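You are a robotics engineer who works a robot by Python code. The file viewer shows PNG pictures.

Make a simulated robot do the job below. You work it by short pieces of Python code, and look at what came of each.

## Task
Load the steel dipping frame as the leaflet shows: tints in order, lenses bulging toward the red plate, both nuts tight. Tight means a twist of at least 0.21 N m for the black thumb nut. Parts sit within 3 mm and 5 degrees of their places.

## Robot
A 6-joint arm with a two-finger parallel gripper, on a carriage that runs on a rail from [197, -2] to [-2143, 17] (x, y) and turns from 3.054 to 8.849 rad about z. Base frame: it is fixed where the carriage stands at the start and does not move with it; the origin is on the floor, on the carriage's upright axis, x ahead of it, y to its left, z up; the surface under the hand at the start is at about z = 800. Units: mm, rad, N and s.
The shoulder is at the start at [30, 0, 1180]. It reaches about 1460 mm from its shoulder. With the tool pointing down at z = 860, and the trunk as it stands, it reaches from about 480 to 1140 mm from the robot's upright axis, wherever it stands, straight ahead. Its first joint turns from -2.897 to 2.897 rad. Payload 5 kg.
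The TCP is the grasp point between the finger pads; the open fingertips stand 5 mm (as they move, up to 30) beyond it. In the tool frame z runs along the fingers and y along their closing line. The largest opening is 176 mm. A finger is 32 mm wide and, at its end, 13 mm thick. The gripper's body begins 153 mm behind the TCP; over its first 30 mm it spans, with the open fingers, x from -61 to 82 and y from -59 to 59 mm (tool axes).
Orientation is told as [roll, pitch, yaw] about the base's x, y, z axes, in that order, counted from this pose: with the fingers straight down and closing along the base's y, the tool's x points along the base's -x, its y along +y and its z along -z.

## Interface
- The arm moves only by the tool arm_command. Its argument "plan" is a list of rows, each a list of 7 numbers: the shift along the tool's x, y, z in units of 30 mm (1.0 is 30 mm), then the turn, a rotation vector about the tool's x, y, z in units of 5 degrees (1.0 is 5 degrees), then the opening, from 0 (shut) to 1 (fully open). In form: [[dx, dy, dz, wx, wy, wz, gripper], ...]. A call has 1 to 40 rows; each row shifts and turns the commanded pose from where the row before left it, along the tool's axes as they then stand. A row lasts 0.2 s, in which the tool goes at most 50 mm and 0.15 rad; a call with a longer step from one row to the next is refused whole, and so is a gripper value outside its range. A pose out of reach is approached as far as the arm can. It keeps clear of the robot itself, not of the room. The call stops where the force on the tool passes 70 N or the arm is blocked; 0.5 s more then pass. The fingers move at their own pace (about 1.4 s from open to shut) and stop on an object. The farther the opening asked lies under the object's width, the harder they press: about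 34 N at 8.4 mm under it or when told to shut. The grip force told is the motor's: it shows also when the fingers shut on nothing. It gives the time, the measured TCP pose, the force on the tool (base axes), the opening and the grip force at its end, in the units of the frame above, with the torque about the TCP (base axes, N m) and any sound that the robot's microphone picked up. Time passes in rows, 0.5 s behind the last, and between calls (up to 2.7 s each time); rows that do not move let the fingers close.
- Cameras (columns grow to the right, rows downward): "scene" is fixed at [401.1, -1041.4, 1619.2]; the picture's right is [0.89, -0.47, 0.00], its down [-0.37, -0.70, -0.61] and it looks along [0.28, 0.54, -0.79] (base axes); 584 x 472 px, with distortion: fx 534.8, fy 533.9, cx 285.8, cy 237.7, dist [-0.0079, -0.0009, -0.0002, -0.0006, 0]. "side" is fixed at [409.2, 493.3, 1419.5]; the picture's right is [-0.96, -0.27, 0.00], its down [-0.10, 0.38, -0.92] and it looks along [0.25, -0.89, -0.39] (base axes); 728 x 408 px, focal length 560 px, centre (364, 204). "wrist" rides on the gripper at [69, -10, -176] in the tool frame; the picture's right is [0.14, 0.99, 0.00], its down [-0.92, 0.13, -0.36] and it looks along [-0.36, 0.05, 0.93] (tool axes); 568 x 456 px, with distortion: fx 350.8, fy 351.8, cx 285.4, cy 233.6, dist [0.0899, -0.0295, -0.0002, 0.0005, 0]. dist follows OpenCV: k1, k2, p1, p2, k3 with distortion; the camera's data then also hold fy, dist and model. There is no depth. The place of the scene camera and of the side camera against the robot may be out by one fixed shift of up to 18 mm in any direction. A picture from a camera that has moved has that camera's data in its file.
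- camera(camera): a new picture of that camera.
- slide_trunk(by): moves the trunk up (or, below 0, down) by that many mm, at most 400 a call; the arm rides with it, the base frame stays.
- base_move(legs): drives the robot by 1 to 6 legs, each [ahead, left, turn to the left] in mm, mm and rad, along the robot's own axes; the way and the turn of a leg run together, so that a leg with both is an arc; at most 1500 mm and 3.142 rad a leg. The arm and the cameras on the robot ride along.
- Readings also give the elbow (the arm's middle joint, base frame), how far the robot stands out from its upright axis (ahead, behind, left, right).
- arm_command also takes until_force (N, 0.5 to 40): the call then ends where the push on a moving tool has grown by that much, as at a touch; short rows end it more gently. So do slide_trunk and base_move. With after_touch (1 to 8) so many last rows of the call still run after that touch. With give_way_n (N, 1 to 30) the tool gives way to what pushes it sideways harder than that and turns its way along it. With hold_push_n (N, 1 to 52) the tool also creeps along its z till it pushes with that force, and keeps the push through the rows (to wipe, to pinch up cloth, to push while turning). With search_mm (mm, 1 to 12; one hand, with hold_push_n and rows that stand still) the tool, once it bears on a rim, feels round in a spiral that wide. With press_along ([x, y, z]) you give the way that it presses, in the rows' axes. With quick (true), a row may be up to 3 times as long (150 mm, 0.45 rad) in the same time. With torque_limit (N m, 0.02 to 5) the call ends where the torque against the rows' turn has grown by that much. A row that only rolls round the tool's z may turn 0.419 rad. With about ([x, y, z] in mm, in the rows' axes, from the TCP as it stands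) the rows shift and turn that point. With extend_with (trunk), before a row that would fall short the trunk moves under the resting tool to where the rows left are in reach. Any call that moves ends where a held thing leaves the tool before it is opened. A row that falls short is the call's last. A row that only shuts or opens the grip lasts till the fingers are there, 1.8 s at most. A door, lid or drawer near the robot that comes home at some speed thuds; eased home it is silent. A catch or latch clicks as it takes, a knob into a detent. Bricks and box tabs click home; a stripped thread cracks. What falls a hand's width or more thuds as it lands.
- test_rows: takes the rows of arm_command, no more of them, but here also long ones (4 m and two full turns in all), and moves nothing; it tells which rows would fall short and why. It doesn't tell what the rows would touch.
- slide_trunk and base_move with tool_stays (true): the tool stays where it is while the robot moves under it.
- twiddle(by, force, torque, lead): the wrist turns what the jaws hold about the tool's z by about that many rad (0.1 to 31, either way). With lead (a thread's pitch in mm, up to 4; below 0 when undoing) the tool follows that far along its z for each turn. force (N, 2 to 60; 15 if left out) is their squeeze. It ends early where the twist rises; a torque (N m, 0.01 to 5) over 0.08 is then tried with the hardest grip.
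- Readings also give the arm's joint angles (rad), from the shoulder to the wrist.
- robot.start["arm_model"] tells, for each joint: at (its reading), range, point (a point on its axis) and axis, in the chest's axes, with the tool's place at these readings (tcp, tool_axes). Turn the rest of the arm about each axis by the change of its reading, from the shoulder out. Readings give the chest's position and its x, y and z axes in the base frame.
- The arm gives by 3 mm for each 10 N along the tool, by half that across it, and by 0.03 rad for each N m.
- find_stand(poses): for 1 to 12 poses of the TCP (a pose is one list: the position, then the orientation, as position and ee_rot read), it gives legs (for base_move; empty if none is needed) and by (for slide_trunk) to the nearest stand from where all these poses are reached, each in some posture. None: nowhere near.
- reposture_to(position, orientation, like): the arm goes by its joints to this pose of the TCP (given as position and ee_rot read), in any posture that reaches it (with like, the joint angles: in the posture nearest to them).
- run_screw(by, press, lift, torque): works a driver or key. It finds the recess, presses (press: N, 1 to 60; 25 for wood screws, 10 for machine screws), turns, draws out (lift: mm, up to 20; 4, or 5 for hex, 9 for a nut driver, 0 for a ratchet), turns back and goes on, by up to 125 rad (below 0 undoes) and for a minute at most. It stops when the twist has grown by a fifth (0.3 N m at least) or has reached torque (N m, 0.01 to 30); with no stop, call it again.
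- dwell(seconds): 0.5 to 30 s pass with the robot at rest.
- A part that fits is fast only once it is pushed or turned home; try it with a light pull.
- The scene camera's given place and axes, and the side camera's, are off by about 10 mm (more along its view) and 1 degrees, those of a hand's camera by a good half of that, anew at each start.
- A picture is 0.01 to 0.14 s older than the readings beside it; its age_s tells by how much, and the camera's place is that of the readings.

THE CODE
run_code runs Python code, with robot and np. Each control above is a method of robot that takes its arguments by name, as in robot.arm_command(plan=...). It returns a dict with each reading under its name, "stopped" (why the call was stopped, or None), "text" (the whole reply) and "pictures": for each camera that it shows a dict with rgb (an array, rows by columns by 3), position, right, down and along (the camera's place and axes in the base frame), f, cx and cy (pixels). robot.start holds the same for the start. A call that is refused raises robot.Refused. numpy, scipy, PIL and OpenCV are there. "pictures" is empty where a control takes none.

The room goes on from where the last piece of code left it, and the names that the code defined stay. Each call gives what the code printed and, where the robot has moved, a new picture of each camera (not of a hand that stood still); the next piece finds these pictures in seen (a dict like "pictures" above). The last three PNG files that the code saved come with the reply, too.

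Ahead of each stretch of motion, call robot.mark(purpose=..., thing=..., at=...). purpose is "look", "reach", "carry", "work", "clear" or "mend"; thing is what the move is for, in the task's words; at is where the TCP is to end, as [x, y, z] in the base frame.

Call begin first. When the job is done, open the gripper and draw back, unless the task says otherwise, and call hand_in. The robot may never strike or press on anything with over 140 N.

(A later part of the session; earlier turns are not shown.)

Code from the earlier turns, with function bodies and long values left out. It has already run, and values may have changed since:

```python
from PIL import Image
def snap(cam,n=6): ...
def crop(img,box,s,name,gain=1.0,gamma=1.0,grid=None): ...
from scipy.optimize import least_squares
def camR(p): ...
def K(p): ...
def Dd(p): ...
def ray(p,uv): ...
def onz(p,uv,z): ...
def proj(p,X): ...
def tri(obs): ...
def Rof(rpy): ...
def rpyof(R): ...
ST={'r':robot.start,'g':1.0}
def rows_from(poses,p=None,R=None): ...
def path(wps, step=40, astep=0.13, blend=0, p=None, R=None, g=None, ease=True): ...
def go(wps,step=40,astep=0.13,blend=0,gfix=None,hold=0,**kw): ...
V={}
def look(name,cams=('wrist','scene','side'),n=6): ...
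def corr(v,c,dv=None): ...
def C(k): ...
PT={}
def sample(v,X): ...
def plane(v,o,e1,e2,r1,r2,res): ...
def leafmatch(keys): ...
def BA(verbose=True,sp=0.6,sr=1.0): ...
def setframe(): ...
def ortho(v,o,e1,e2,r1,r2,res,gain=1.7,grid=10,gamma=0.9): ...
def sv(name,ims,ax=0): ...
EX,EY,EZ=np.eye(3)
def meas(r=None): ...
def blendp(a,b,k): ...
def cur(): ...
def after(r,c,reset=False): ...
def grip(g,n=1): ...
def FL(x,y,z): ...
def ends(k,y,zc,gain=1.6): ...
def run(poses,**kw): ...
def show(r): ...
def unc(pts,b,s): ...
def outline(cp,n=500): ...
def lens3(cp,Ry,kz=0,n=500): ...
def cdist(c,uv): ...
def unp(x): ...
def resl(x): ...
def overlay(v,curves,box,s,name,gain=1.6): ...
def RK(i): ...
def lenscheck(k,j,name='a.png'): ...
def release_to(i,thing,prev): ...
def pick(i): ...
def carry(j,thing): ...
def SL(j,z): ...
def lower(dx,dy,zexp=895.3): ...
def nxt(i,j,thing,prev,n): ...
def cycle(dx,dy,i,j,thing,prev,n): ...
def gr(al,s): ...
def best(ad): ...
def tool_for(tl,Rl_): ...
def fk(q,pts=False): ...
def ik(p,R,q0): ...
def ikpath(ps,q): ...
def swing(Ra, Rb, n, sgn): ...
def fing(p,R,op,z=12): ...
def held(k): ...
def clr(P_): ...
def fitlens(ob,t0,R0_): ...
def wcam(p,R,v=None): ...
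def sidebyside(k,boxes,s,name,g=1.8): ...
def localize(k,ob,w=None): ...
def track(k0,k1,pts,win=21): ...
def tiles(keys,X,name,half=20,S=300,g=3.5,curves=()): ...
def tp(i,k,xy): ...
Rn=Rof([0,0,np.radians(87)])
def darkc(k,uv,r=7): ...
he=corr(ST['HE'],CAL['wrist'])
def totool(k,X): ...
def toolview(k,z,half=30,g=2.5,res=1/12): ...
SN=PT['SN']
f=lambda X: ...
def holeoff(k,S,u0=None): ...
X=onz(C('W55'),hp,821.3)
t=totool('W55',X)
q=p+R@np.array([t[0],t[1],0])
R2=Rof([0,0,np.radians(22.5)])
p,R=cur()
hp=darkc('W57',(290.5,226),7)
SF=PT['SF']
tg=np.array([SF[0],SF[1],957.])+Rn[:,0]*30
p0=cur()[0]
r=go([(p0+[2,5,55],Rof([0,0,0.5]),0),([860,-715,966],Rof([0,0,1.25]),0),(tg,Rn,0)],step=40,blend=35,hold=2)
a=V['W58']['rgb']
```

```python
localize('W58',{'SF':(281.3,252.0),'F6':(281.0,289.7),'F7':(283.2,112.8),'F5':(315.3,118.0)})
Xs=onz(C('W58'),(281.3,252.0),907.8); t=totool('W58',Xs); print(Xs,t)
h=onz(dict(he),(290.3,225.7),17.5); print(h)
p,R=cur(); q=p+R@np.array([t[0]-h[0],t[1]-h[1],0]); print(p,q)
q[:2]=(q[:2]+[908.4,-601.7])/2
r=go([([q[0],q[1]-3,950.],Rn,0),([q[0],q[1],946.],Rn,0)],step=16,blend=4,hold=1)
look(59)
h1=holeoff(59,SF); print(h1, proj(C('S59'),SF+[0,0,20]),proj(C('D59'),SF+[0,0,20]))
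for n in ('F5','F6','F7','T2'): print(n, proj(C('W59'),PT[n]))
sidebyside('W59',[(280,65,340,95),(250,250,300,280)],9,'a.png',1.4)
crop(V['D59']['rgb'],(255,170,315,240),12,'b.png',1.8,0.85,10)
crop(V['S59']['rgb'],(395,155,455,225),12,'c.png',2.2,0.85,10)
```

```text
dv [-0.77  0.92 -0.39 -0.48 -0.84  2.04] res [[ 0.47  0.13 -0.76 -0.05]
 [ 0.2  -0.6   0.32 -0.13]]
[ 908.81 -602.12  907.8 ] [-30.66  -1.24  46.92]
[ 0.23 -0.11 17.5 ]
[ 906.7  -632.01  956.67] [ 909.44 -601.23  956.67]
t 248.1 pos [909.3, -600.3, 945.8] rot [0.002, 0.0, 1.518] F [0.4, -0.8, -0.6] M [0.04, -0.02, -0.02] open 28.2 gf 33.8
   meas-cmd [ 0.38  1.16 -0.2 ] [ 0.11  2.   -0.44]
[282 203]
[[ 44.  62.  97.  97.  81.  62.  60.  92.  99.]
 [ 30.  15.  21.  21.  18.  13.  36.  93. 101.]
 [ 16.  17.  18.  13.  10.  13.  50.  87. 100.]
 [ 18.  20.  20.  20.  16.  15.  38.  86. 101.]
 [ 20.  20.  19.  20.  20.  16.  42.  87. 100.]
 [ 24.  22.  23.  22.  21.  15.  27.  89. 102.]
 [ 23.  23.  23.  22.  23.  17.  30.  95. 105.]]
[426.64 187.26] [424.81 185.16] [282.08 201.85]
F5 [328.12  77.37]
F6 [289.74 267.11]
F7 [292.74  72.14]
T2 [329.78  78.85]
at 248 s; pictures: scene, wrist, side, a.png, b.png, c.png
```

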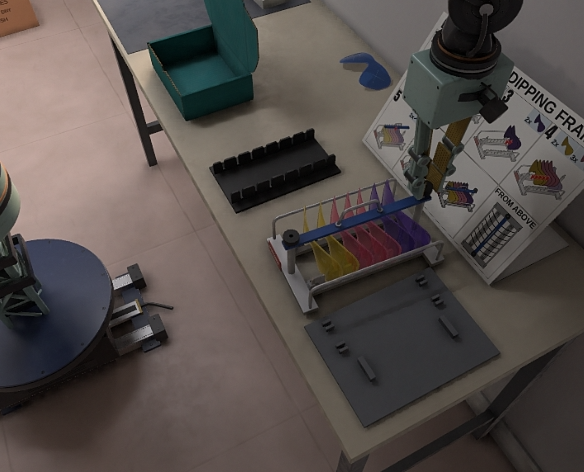

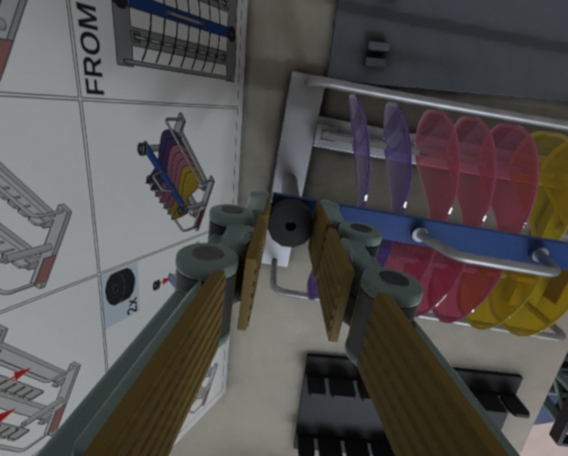

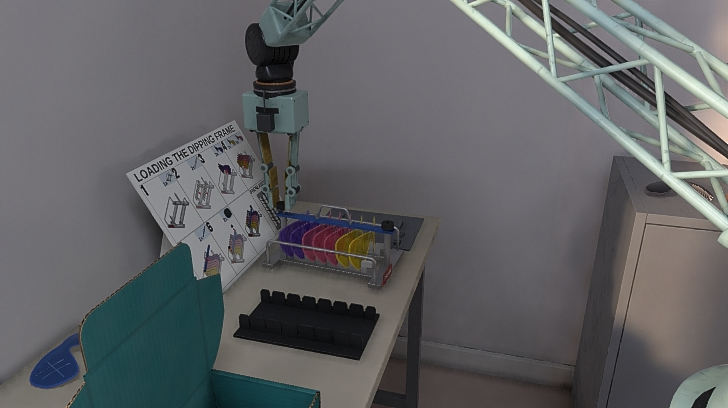

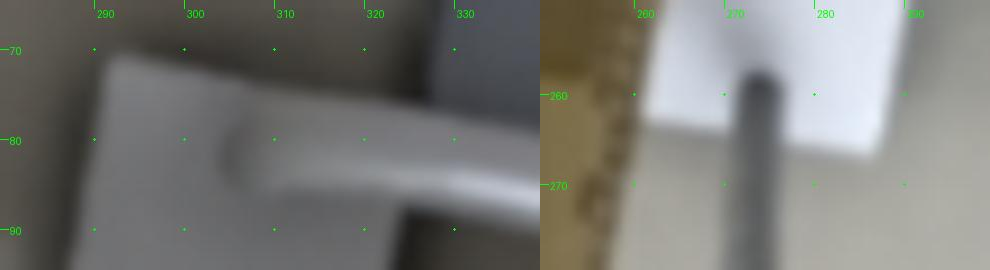

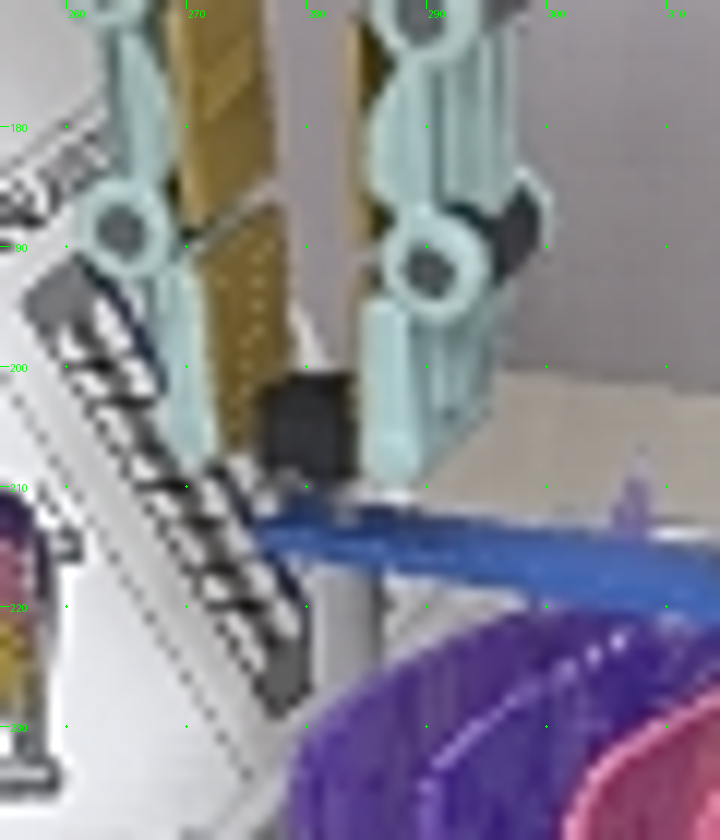

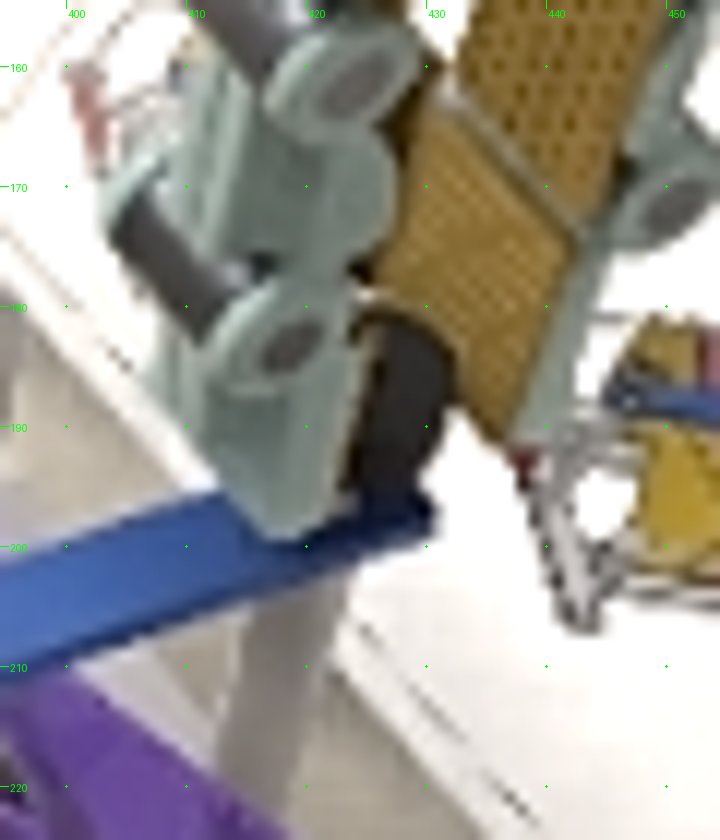

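```python
PT['g6']=onz(C('W58'),(281.0,289.7),811.4); PT['g7']=onz(C('W58'),(283.2,112.8),811.4); PT['g8']=onz(C('W58'),(268.0,280.3),811.4)
localize('W59',{'g6':(287.2,267.0),'g7':(291.8,70.3),'g8':(274.0,257.2)})
for z in (17.2,18.5):
    h=onz(dict(he),darkc('W59',(290.5,226),7),z); v=C('W59'); X=v['position']+camR(v)@camR(he).T@(h-he['position']); print(h,X-Xs)
L=[ortho(C(k),[0,0,900],EX,EY,(800,940),(-630,-575),1/8,2.0,grid=10) for k in ('W58','W59')]
sv('a.png',L,0)
L=[ortho(C(k),[0,0,811.4],EX,EY,(860,940),(-740,-630),1/7,2.0,grid=10) for k in ('W58','W59')]
sv('b.png',L,1)
sidebyside('W58',[(275,105,325,130)],12,'c.png',1.4)
```

```text
dv [-1.72  0.69 -0.42  0.27  0.51  1.46] res [[ 0.55 -0.2   0.03]
 [ 0.12  0.16 -0.29]]
[ 0.11 -0.05 17.2 ] [ 1.03  1.35 19.38]
[-0.36  0.04 18.5 ] [ 0.96  1.83 18.08]
at 248 s; pictures: a.png, b.png, c.png
```

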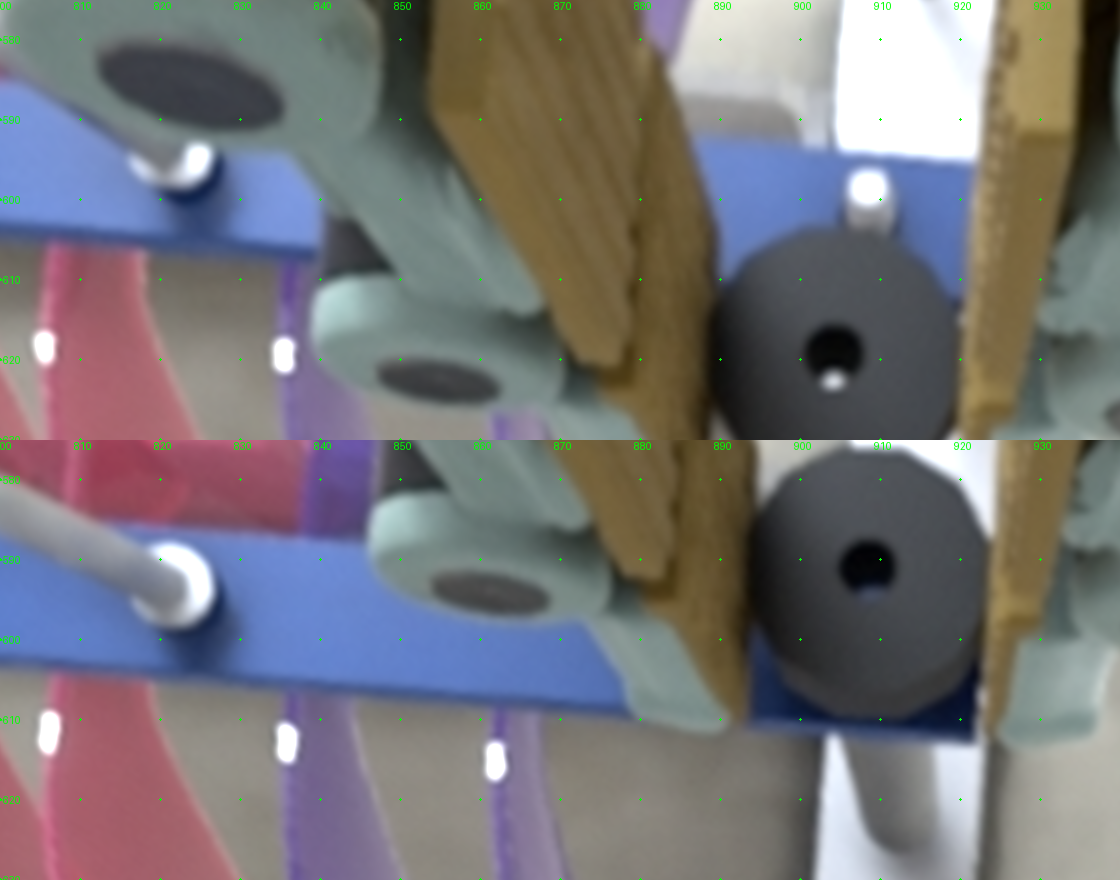

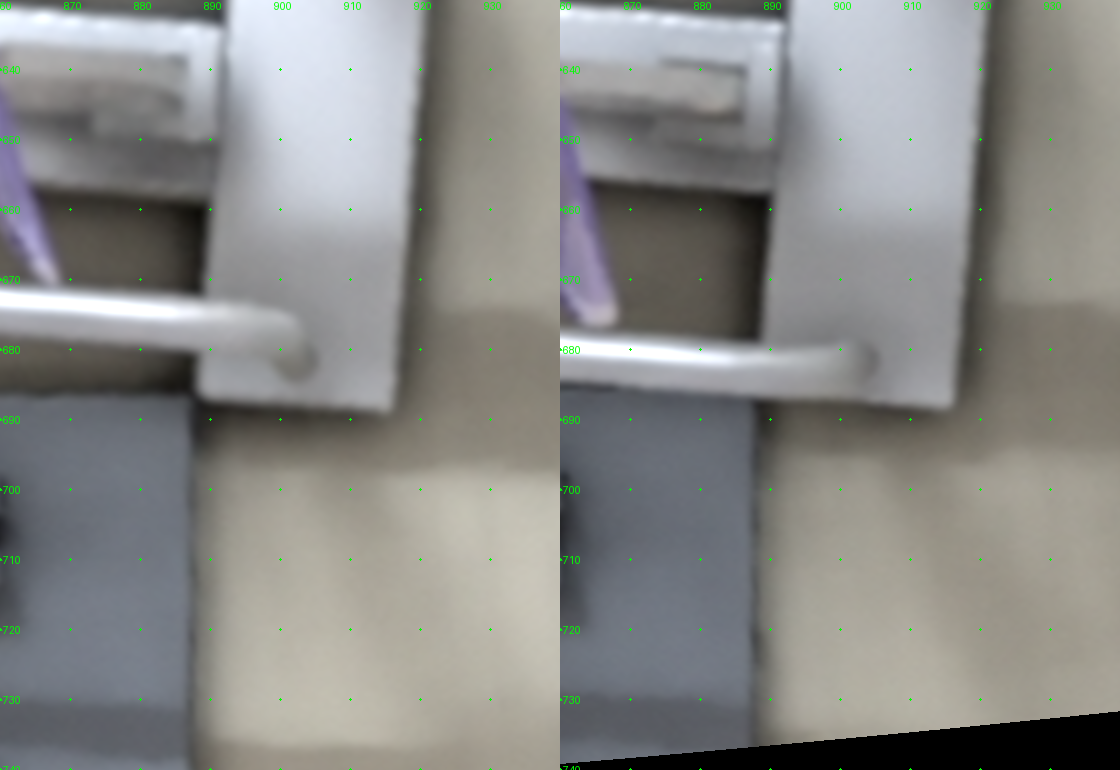

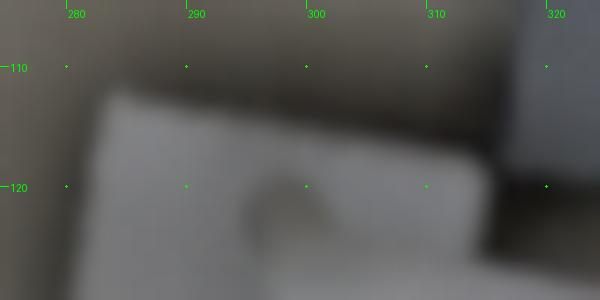

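```python
p,R=cur(); q=p+[-1.1,-1.2,0]
r=go([(q+[0,0,-1],Rn,0),([q[0],q[1],938.],Rn,0)],step=1.4,until_force=3)
look(60)
h1=holeoff(60,SF)
pts=[(287.2,267.0),(291.8,70.3),(274.0,257.2)]; uv=track('W59','W60',pts,win=13); print(uv)
localize('W60',dict(zip(('g6','g7','g8'),map(tuple,uv))))
for z in (17.2,18.5):
    h=onz(dict(he),darkc('W60',(290.5,226),7),z); v=C('W60'); X=v['position']+camR(v)@camR(he).T@(h-he['position']); print(h,X-Xs)
crop(V['W60']['rgb'],(250,180,340,280),8,'a.png',1.8,0.85,10)
crop(V['D60']['rgb'],(255,170,315,240),12,'b.png',1.8,0.85,10)
```

```text
t 249.6 pos [908.3, -601.1, 942.6] rot [0.002, 0.0, 1.518] F [1.0, 0.1, 0.4] M [0.03, -0.04, -0.02] open 28.2 gf 33.9
   meas-cmd [0.4  1.33 0.  ] [ 0.11  2.   -0.44]
   >> stopped in row 5: the force on the tool changed by as much as was asked; the commanded pose now lies on the row's line, as far along as the tool got
[282 203]
[[ 35.  35.  83. 112.  96.  72.  72.  62.  97.]
 [ 38.  42.  83. 103. 105.  73.  62.  66.  98.]
 [ 32.  26.  17.  20.  22.  15.  13.  60.  99.]
 [ 11.  14.  15.  16.  11.   9.  13.  65.  97.]
 [ 14.  17.  18.  16.  14.  14.  14.  55.  97.]
 [ 16.  16.  17.  17.  19.  19.  14.  54.  95.]
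 [ 23.  26.  23.  24.  25.  24.  16.  47.  96.]]
[[285.7  268.79]
 [290.14  71.35]
 [272.81 258.94]]
dv [-1.62  1.96 -0.01  0.55  0.49  0.91] res [[ 0.82 -0.11 -0.11]
 [ 0.2   0.12 -0.21]]
[ 0.12 -0.04 17.2 ] [-0.2   0.47 17.03]
[-0.35  0.05 18.5 ] [-0.27  0.94 15.73]
at 250 s; pictures: scene, wrist, side, a.png, b.png
```

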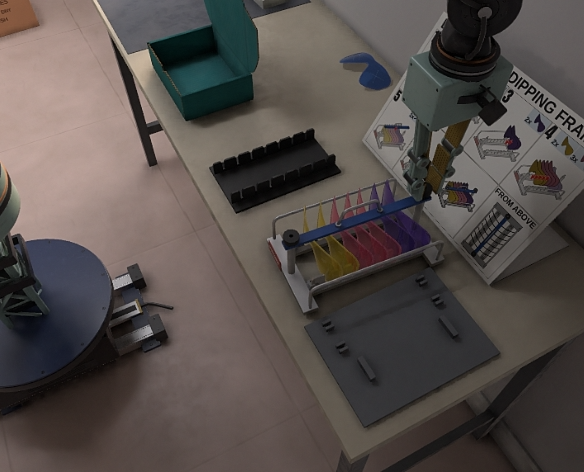

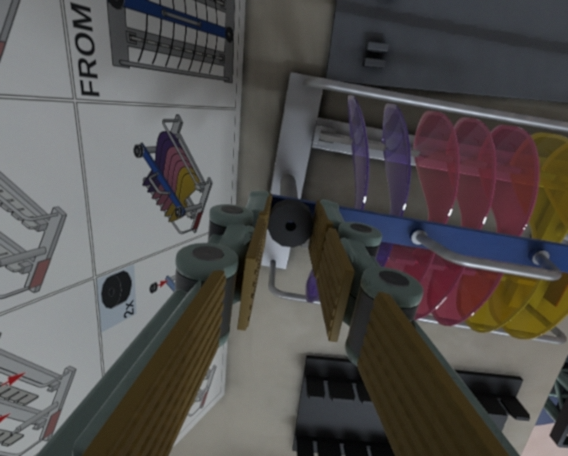

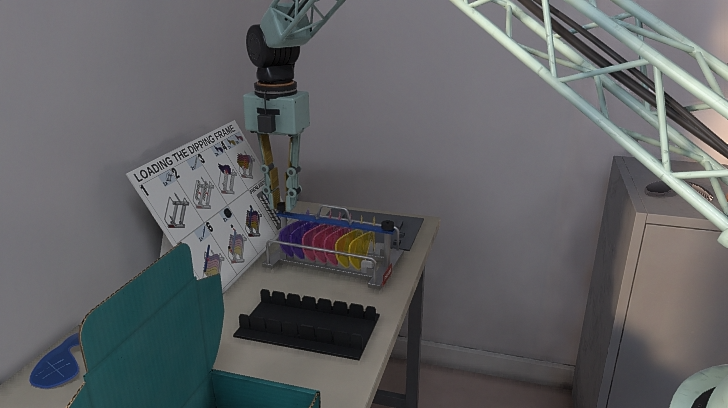

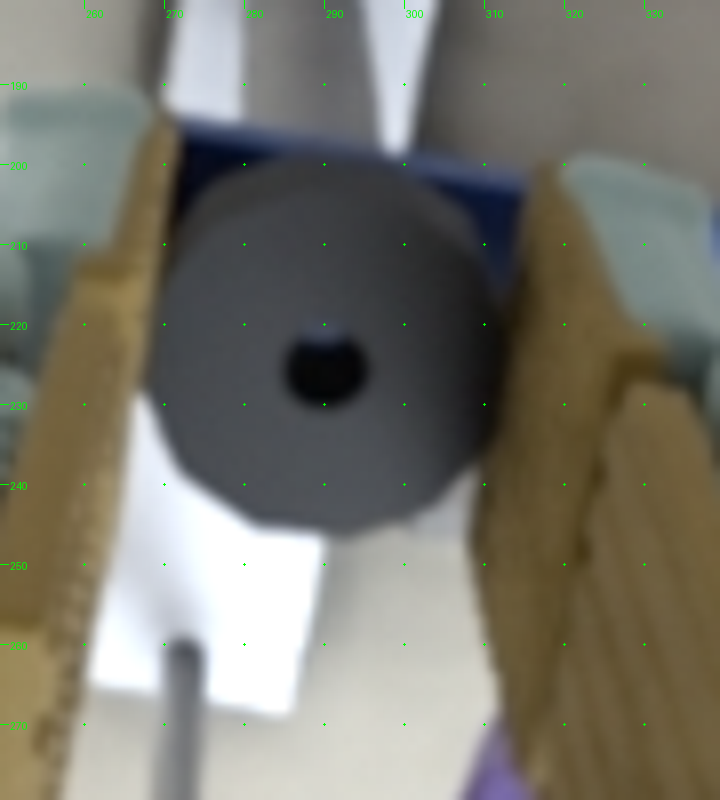

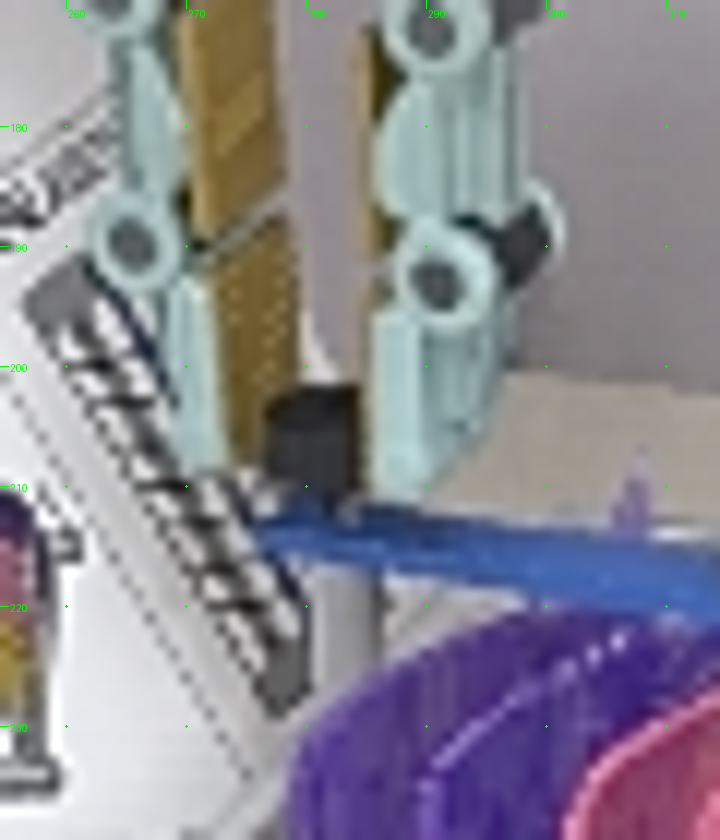

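```python
p,R=cur()
print([l for l in ST['r']['text'].split('\n') if 'allow' in l])
robot.mark(purpose='work',thing='second black thumb nut',at=[float(SF[0]),float(SF[1]),934.])
d=R.T@np.array([0.2,-0.6,0])/30
rows=[[float(d[0]),float(d[1]),0,0,0,0,0]]+[[0,0,0,0,0,a/np.radians(5),0] for a in [0.15,0.25]+[0.32]*13+[0.2,0.11]]
r=robot.arm_command(plan=rows,hold_push_n=5,torque_limit=0.25)
after(r,cur(),reset=True)
if not r['stopped'] and r['position'][2]<941:
    r=robot.arm_command(plan=[[0,0,-1.5/30,0,0,0,0]]*3+[[0,0,0,0,0,0,0]]*3)
    after(r,cur(),reset=True)
look(61)
crop(V['W61']['rgb'],(250,190,340,280),8,'a.png',1.8,0.85,10)
crop(V['D61']['rgb'],(255,170,315,240),12,'b.png',1.8,0.85,10)
crop(V['S61']['rgb'],(395,155,455,225),12,'c.png',2.2,0.85,10)
```

```text
["joints allow a turn about the tool's z of: [5.061, -0.698]"]
t 255.0 pos [909.4, -602.7, 938.8] rot [0.0, 0.007, 2.931] F [4.1, -0.9, 6.4] M [0.01, 0.0, 0.02] open 28.2 gf 33.8
   meas-cmd [ 1.5  -0.27 -3.8 ] [  -6.05   -4.63 1412.56]
t 256.2 pos [909.4, -602.7, 938.8] rot [0.0, 0.007, 2.931] F [5.7, -2.8, -3.4] M [-0.07, -0.12, -0.01] open 28.2 gf 33.0
   meas-cmd [ 0.61 -0.13  1.92] [0. 0. 0.]
   >> mean force: [4.93, -2.59, -4.09]
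at 256 s; pictures: scene, wrist, side, a.png, b.png, c.png
```

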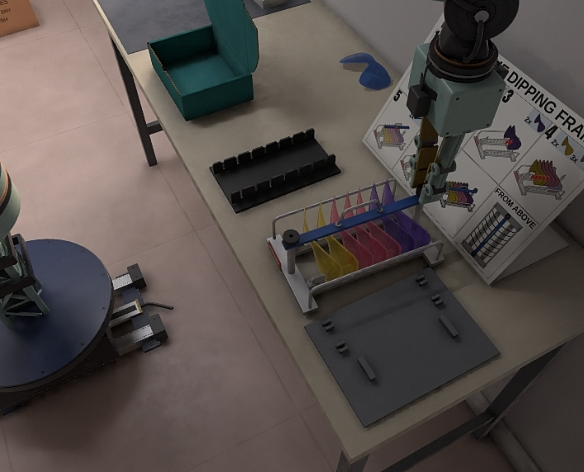

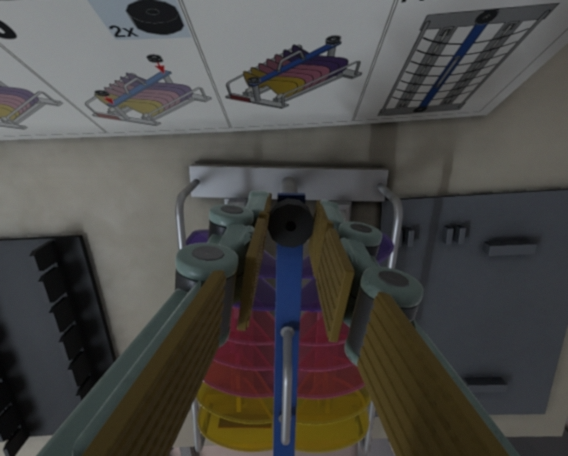

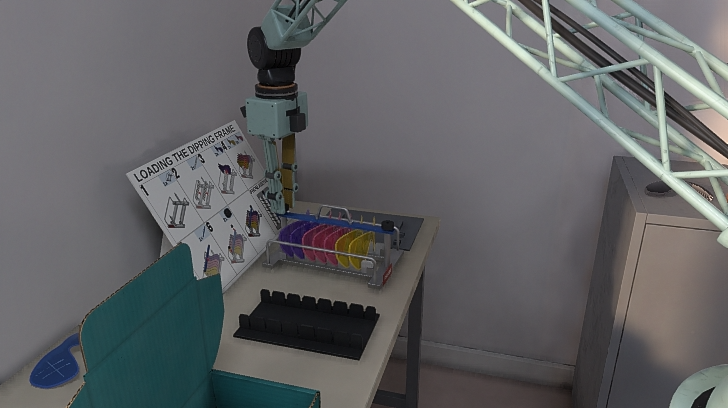

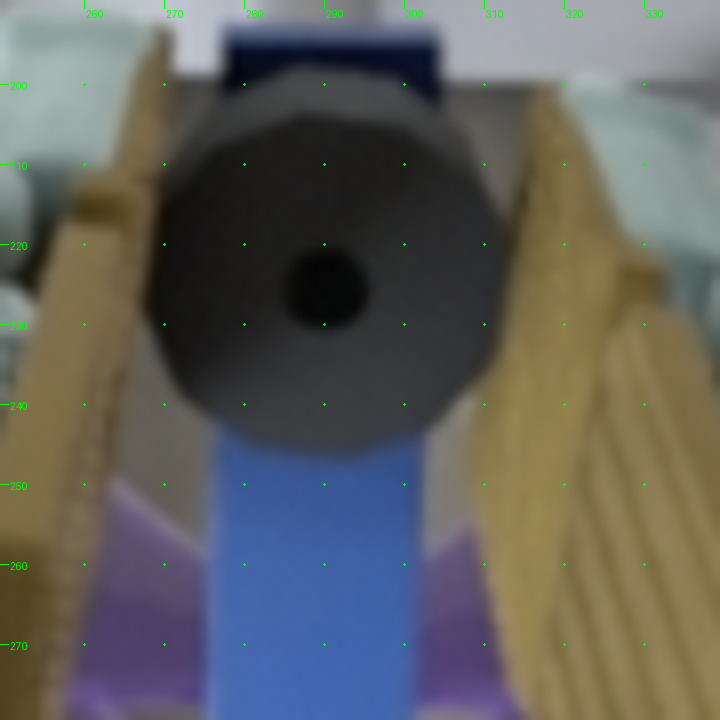

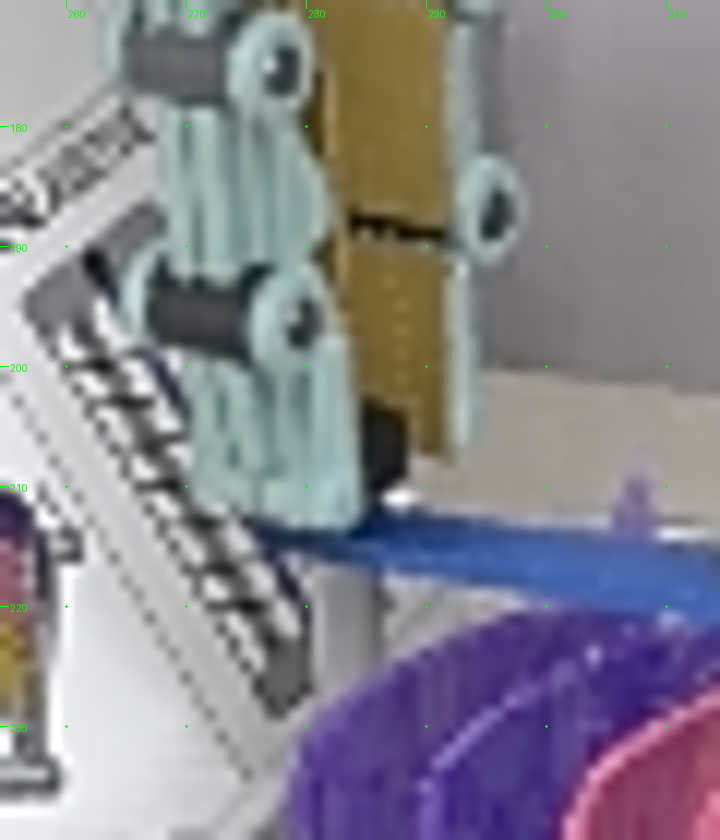

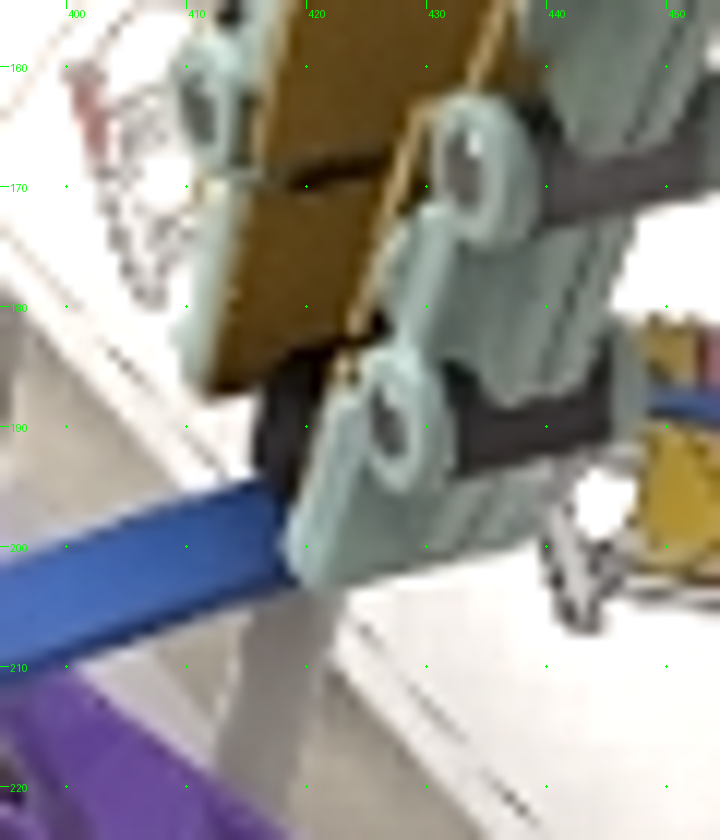

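```python
R=cur()[1]; d=R.T@np.array([1.1,-0.5,-1.6])/30
r=robot.arm_command(plan=[[float(d[0]),float(d[1]),float(d[2]),0,0,0,0]]); after(r,cur(),reset=True)
r=robot.twiddle(by=31,force=20,torque=0.3,lead=1.1)
after(r,cur(),reset=True); print(r['text'])
ST['g']=r['opening']/176
look(62)
crop(V['W62']['rgb'],(250,180,340,270),8,'a.png',1.8,0.85,10)
crop(V['D62']['rgb'],(255,170,315,240),12,'b.png',1.8,0.85,10)
crop(V['S62']['rgb'],(395,155,455,225),12,'c.png',2.2,0.85,10)
```

```text
t 256.6 pos [909.4, -602.7, 938.8] rot [0.0, 0.007, 2.931] F [2.6, 0.7, -0.1] M [0.03, -0.06, -0.01] open 28.2 gf 33.8
   meas-cmd [ 0.86 -0.42 -1.03] [0. 0. 0.]
t 317.8 pos [908.4, -603.7, 935.5] rot [0.002, -0.004, -1.086] F [0.5, 0.5, 0.3] M [-0.02, -0.01, 0.01] open 42.0 gf 0.1
   meas-cmd [-0.61 -0.9  -3.33] [ -12.48    6.32 2266.15]
   >> mean force: [0.24, 0.1, 0.37]
   >> fingers rolled: 20.7
   >> strokes: 9
   >> stopped: the twist at the wrist rose to the torque asked for
time: 317.8
position: [908.4, -603.7, 935.5]
ee_rot: [0.002, -0.004, -1.086]
contact_force: [0.5, 0.5, 0.3]
mean force: [0.24, 0.1, 0.37]
moment: [-0.02, -0.01, 0.01]
opening: 42.0
grip_force: 0.1
joint angles: [0.651, 1.009, 0.0, 1.143, -0.002, 0.986, 0.436]
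elbow: [573.0, -350.5, 1488.2]
trunk travel left (down, up): [-147.0, 203.0]
robot x, y, heading: [87.7, -2.5, -0.002]
stands out: [890.0, 2463.0, 360.0, 669.0]
chest position: [90.0, -1.1, 1180.4]
chest axes: [[1.0, -0.0009, 0.0], [0.0009, 1.0, 0.0], [0.0, 0.0, 1.0]]
fingers rolled: 20.7
strokes: 9
stopped: the twist at the wrist rose to the torque asked for
at 318 s; pictures: scene, wrist, side, a.png, b.png, c.png
```

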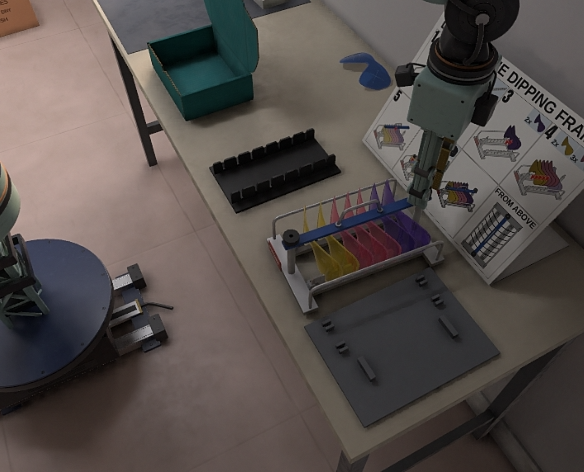

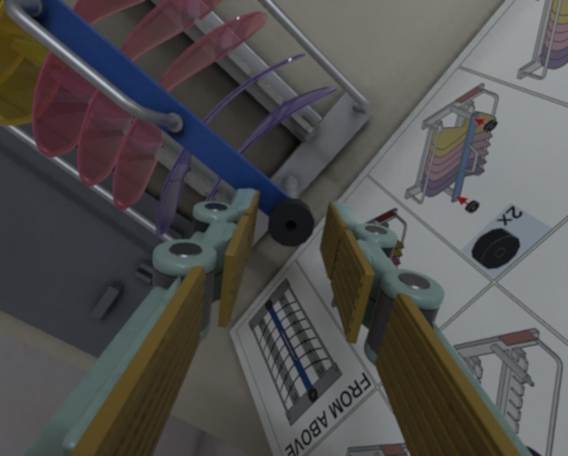

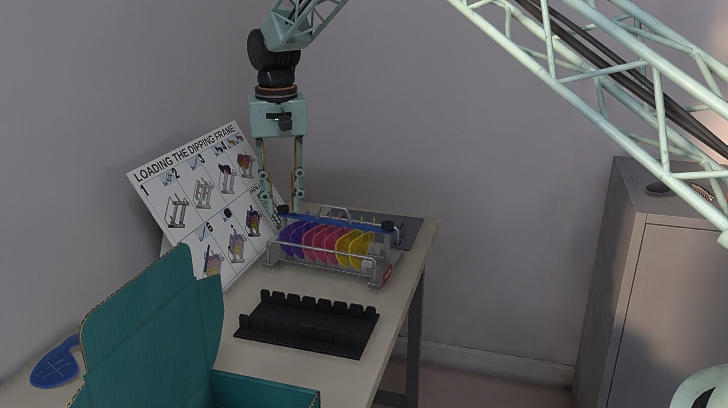

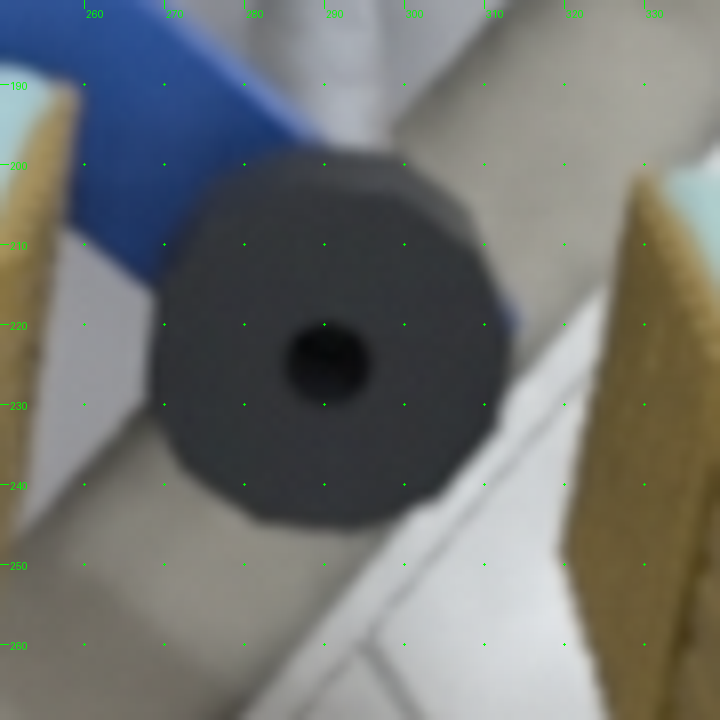

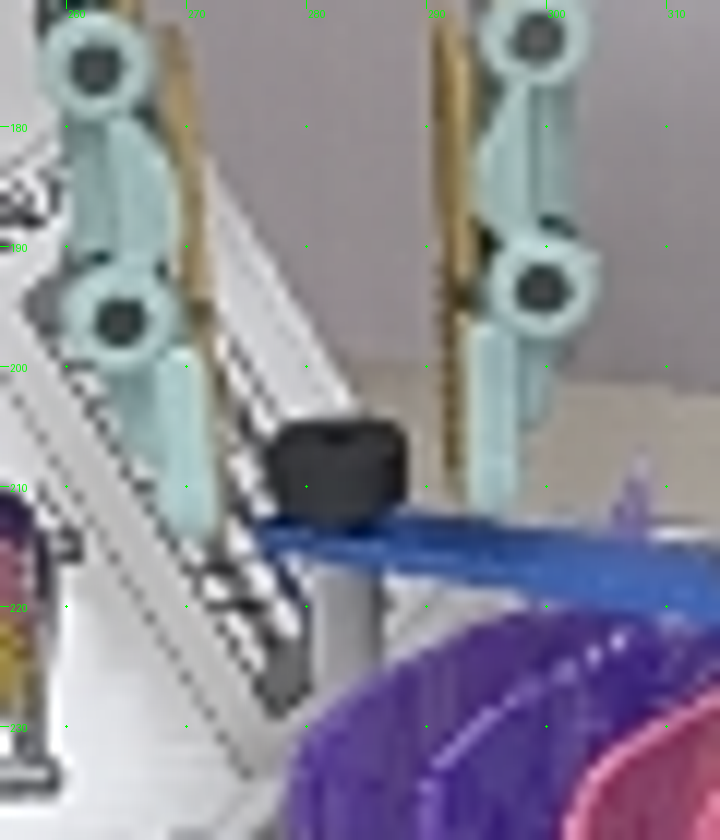

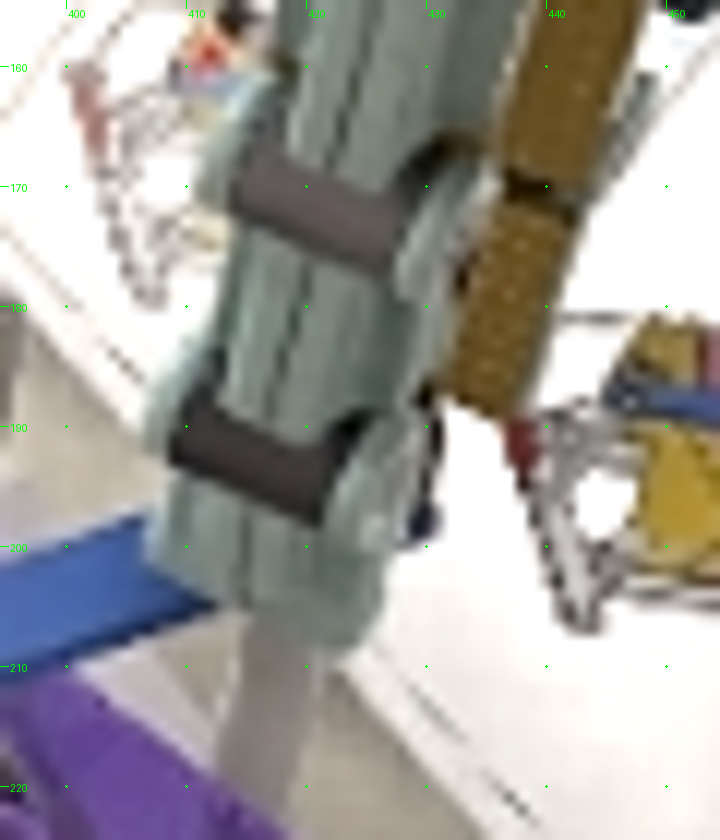

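```python
print(proj(C('D62'),SF+[0,0,9.4]))
p,R=cur()
e=[800.,-595.,1090.]
robot.mark(purpose='clear',thing='second black thumb nut',at=e)
r=go([(p+[0,0,65],R,0.32),(e,R,1.0)],step=36,blend=25,hold=2)
look(63)
a=V['W63']['rgb']; Image.fromarray((255*np.clip(a*1.5/255,0,1)**0.9).astype(np.uint8)).resize((1136,912),Image.BICUBIC).save('a.png')
sidebyside('S63',[(250,160,460,320)],5,'b.png',1.7)
sidebyside('D63',[(255,190,420,300)],7,'c.png',1.7)
for S,d in ((SN,(387.0,221.7)),(SF,(282.4,205.8))):
    h1=np.array(darkc('S63',tuple(proj(C('S63'),S+[0,0,9.4])),3))
    s=least_squares(lambda X: np.r_[proj(C('S63'),X)-h1,proj(C('D63'),X)-np.array(d)],S+[0,0,10]); print(h1,s.x,s.x-S,s.fun)
```

```text
[282.34 206.14]
t 319.8 pos [799.6, -594.7, 1090.8] rot [0.002, -0.008, -1.086] F [-0.4, -0.5, -0.3] M [0.01, 0.03, 0.01] open 175.7 gf 0.2
   meas-cmd [-0.4  0.3  0.8] [-3.54 -1.86  0.  ]
   >> mean force: [-0.41, 0.34, 0.7]
[290.63 235.4 ] [ 657.88 -582.14  917.31] [-0.51  0.11  9.47] [ 0.12 -0.09  0.18  0.08]
[423.78 189.75] [ 908.33 -602.94  917.34] [-0.14 -0.95  9.55] [ 0.1  -0.11  0.16  0.13]
at 320 s; pictures: scene, wrist, side, a.png, b.png, c.png
```

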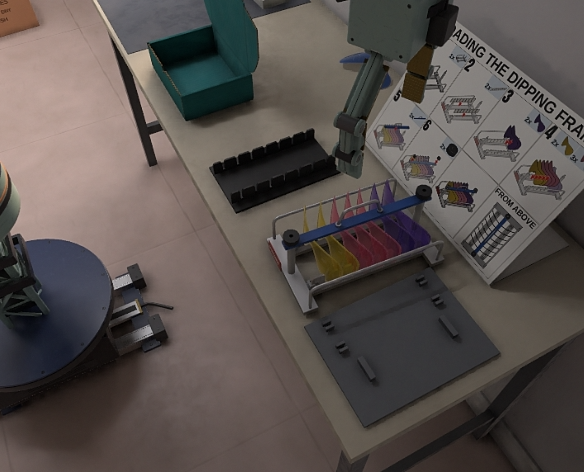

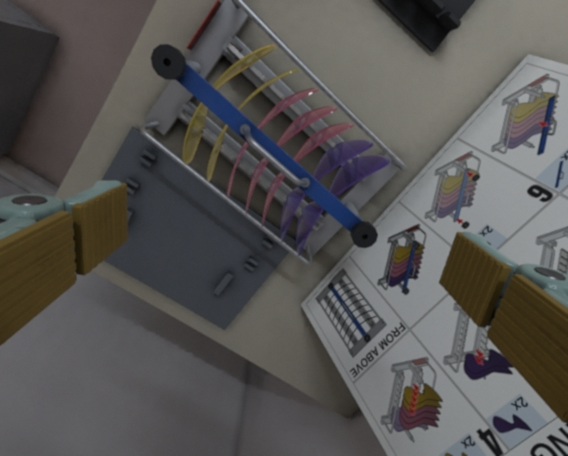

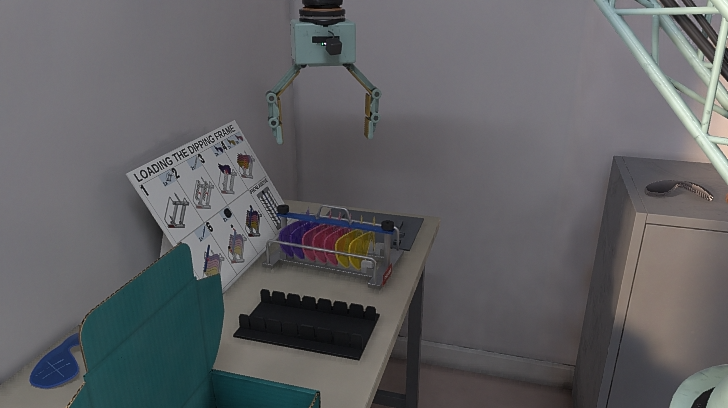

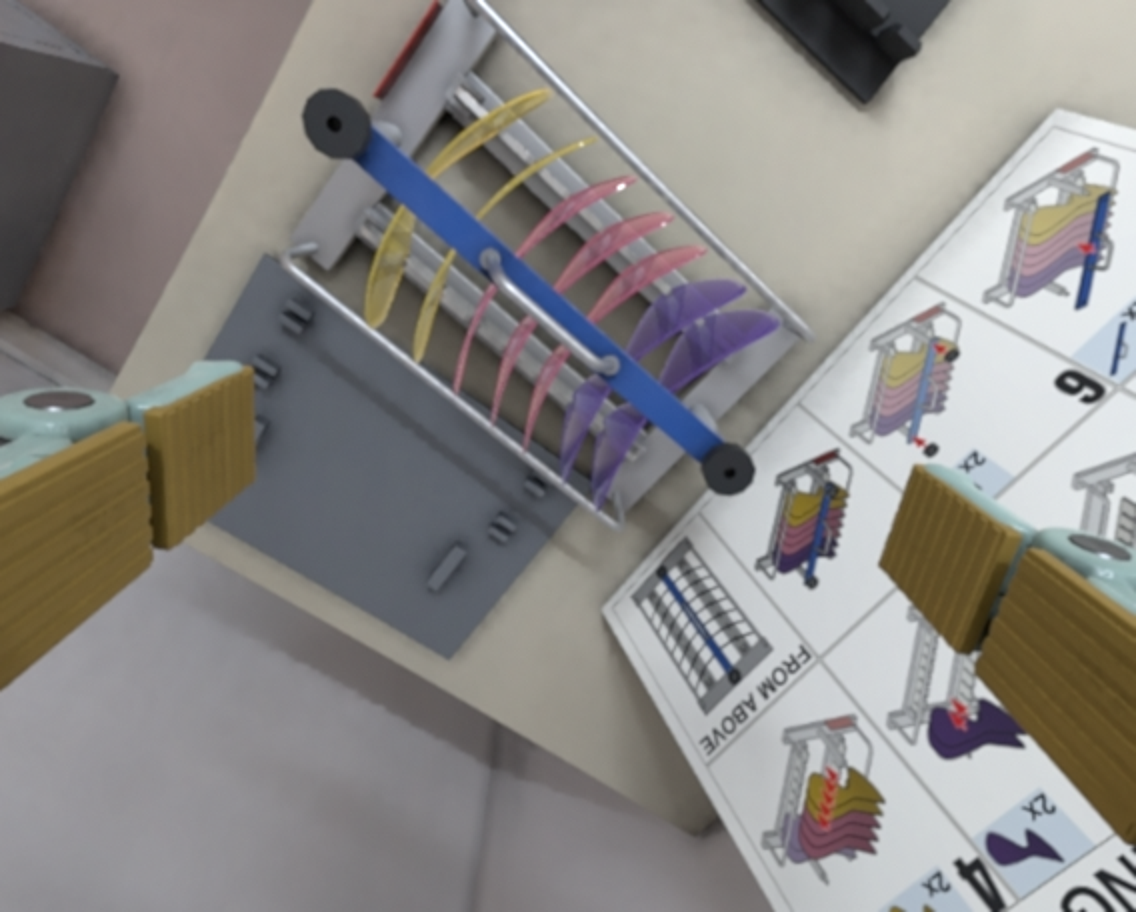

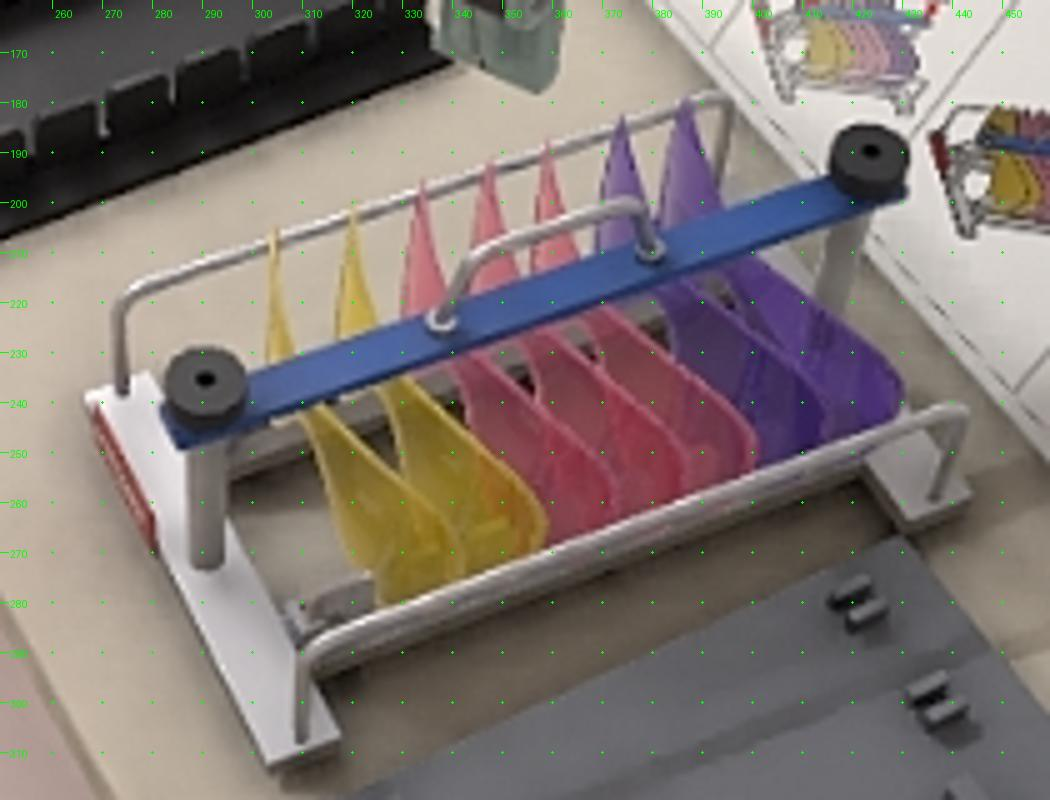

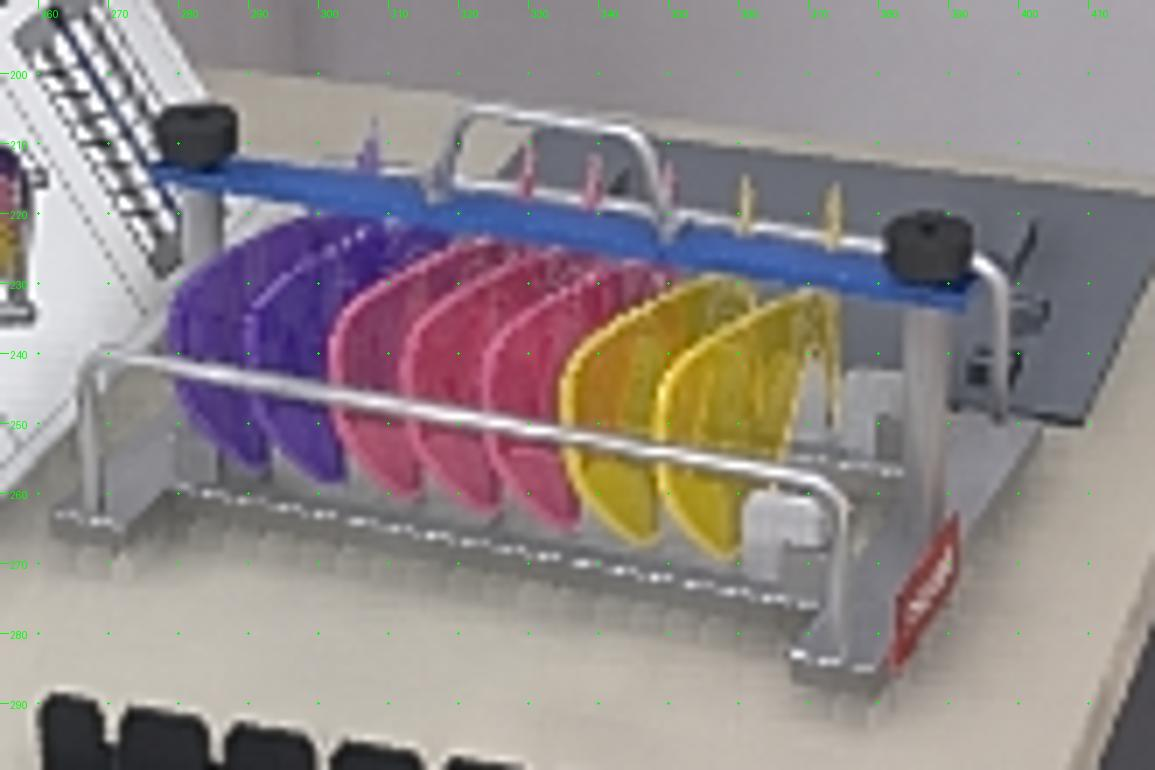

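```python
ex=(SF-SN)/np.linalg.norm(SF-SN); ey=np.cross(EZ,ex); o=(SN+SF)/2+[-0.3,-0.4,0]
sv('a.png',[ortho(C('W63'),[o[0],o[1],z],ex,ey,(-145,145),(-95,95),1/4,1.7,grid=10) for z in (885,)],0)
a=np.abs(V['S63']['rgb']-V['S54']['rgb']).mean(-1); crop(np.dstack([a]*3),(250,160,460,320),4,'b.png',5,1,10)
Image.fromarray(np.hstack([np.asarray(robot.start['pictures']['scene']['rgb']).astype(np.uint8),V['S63']['rgb'].astype(np.uint8)])).save('c.png')
```

```text
at 320 s; pictures: a.png, b.png, c.png
```

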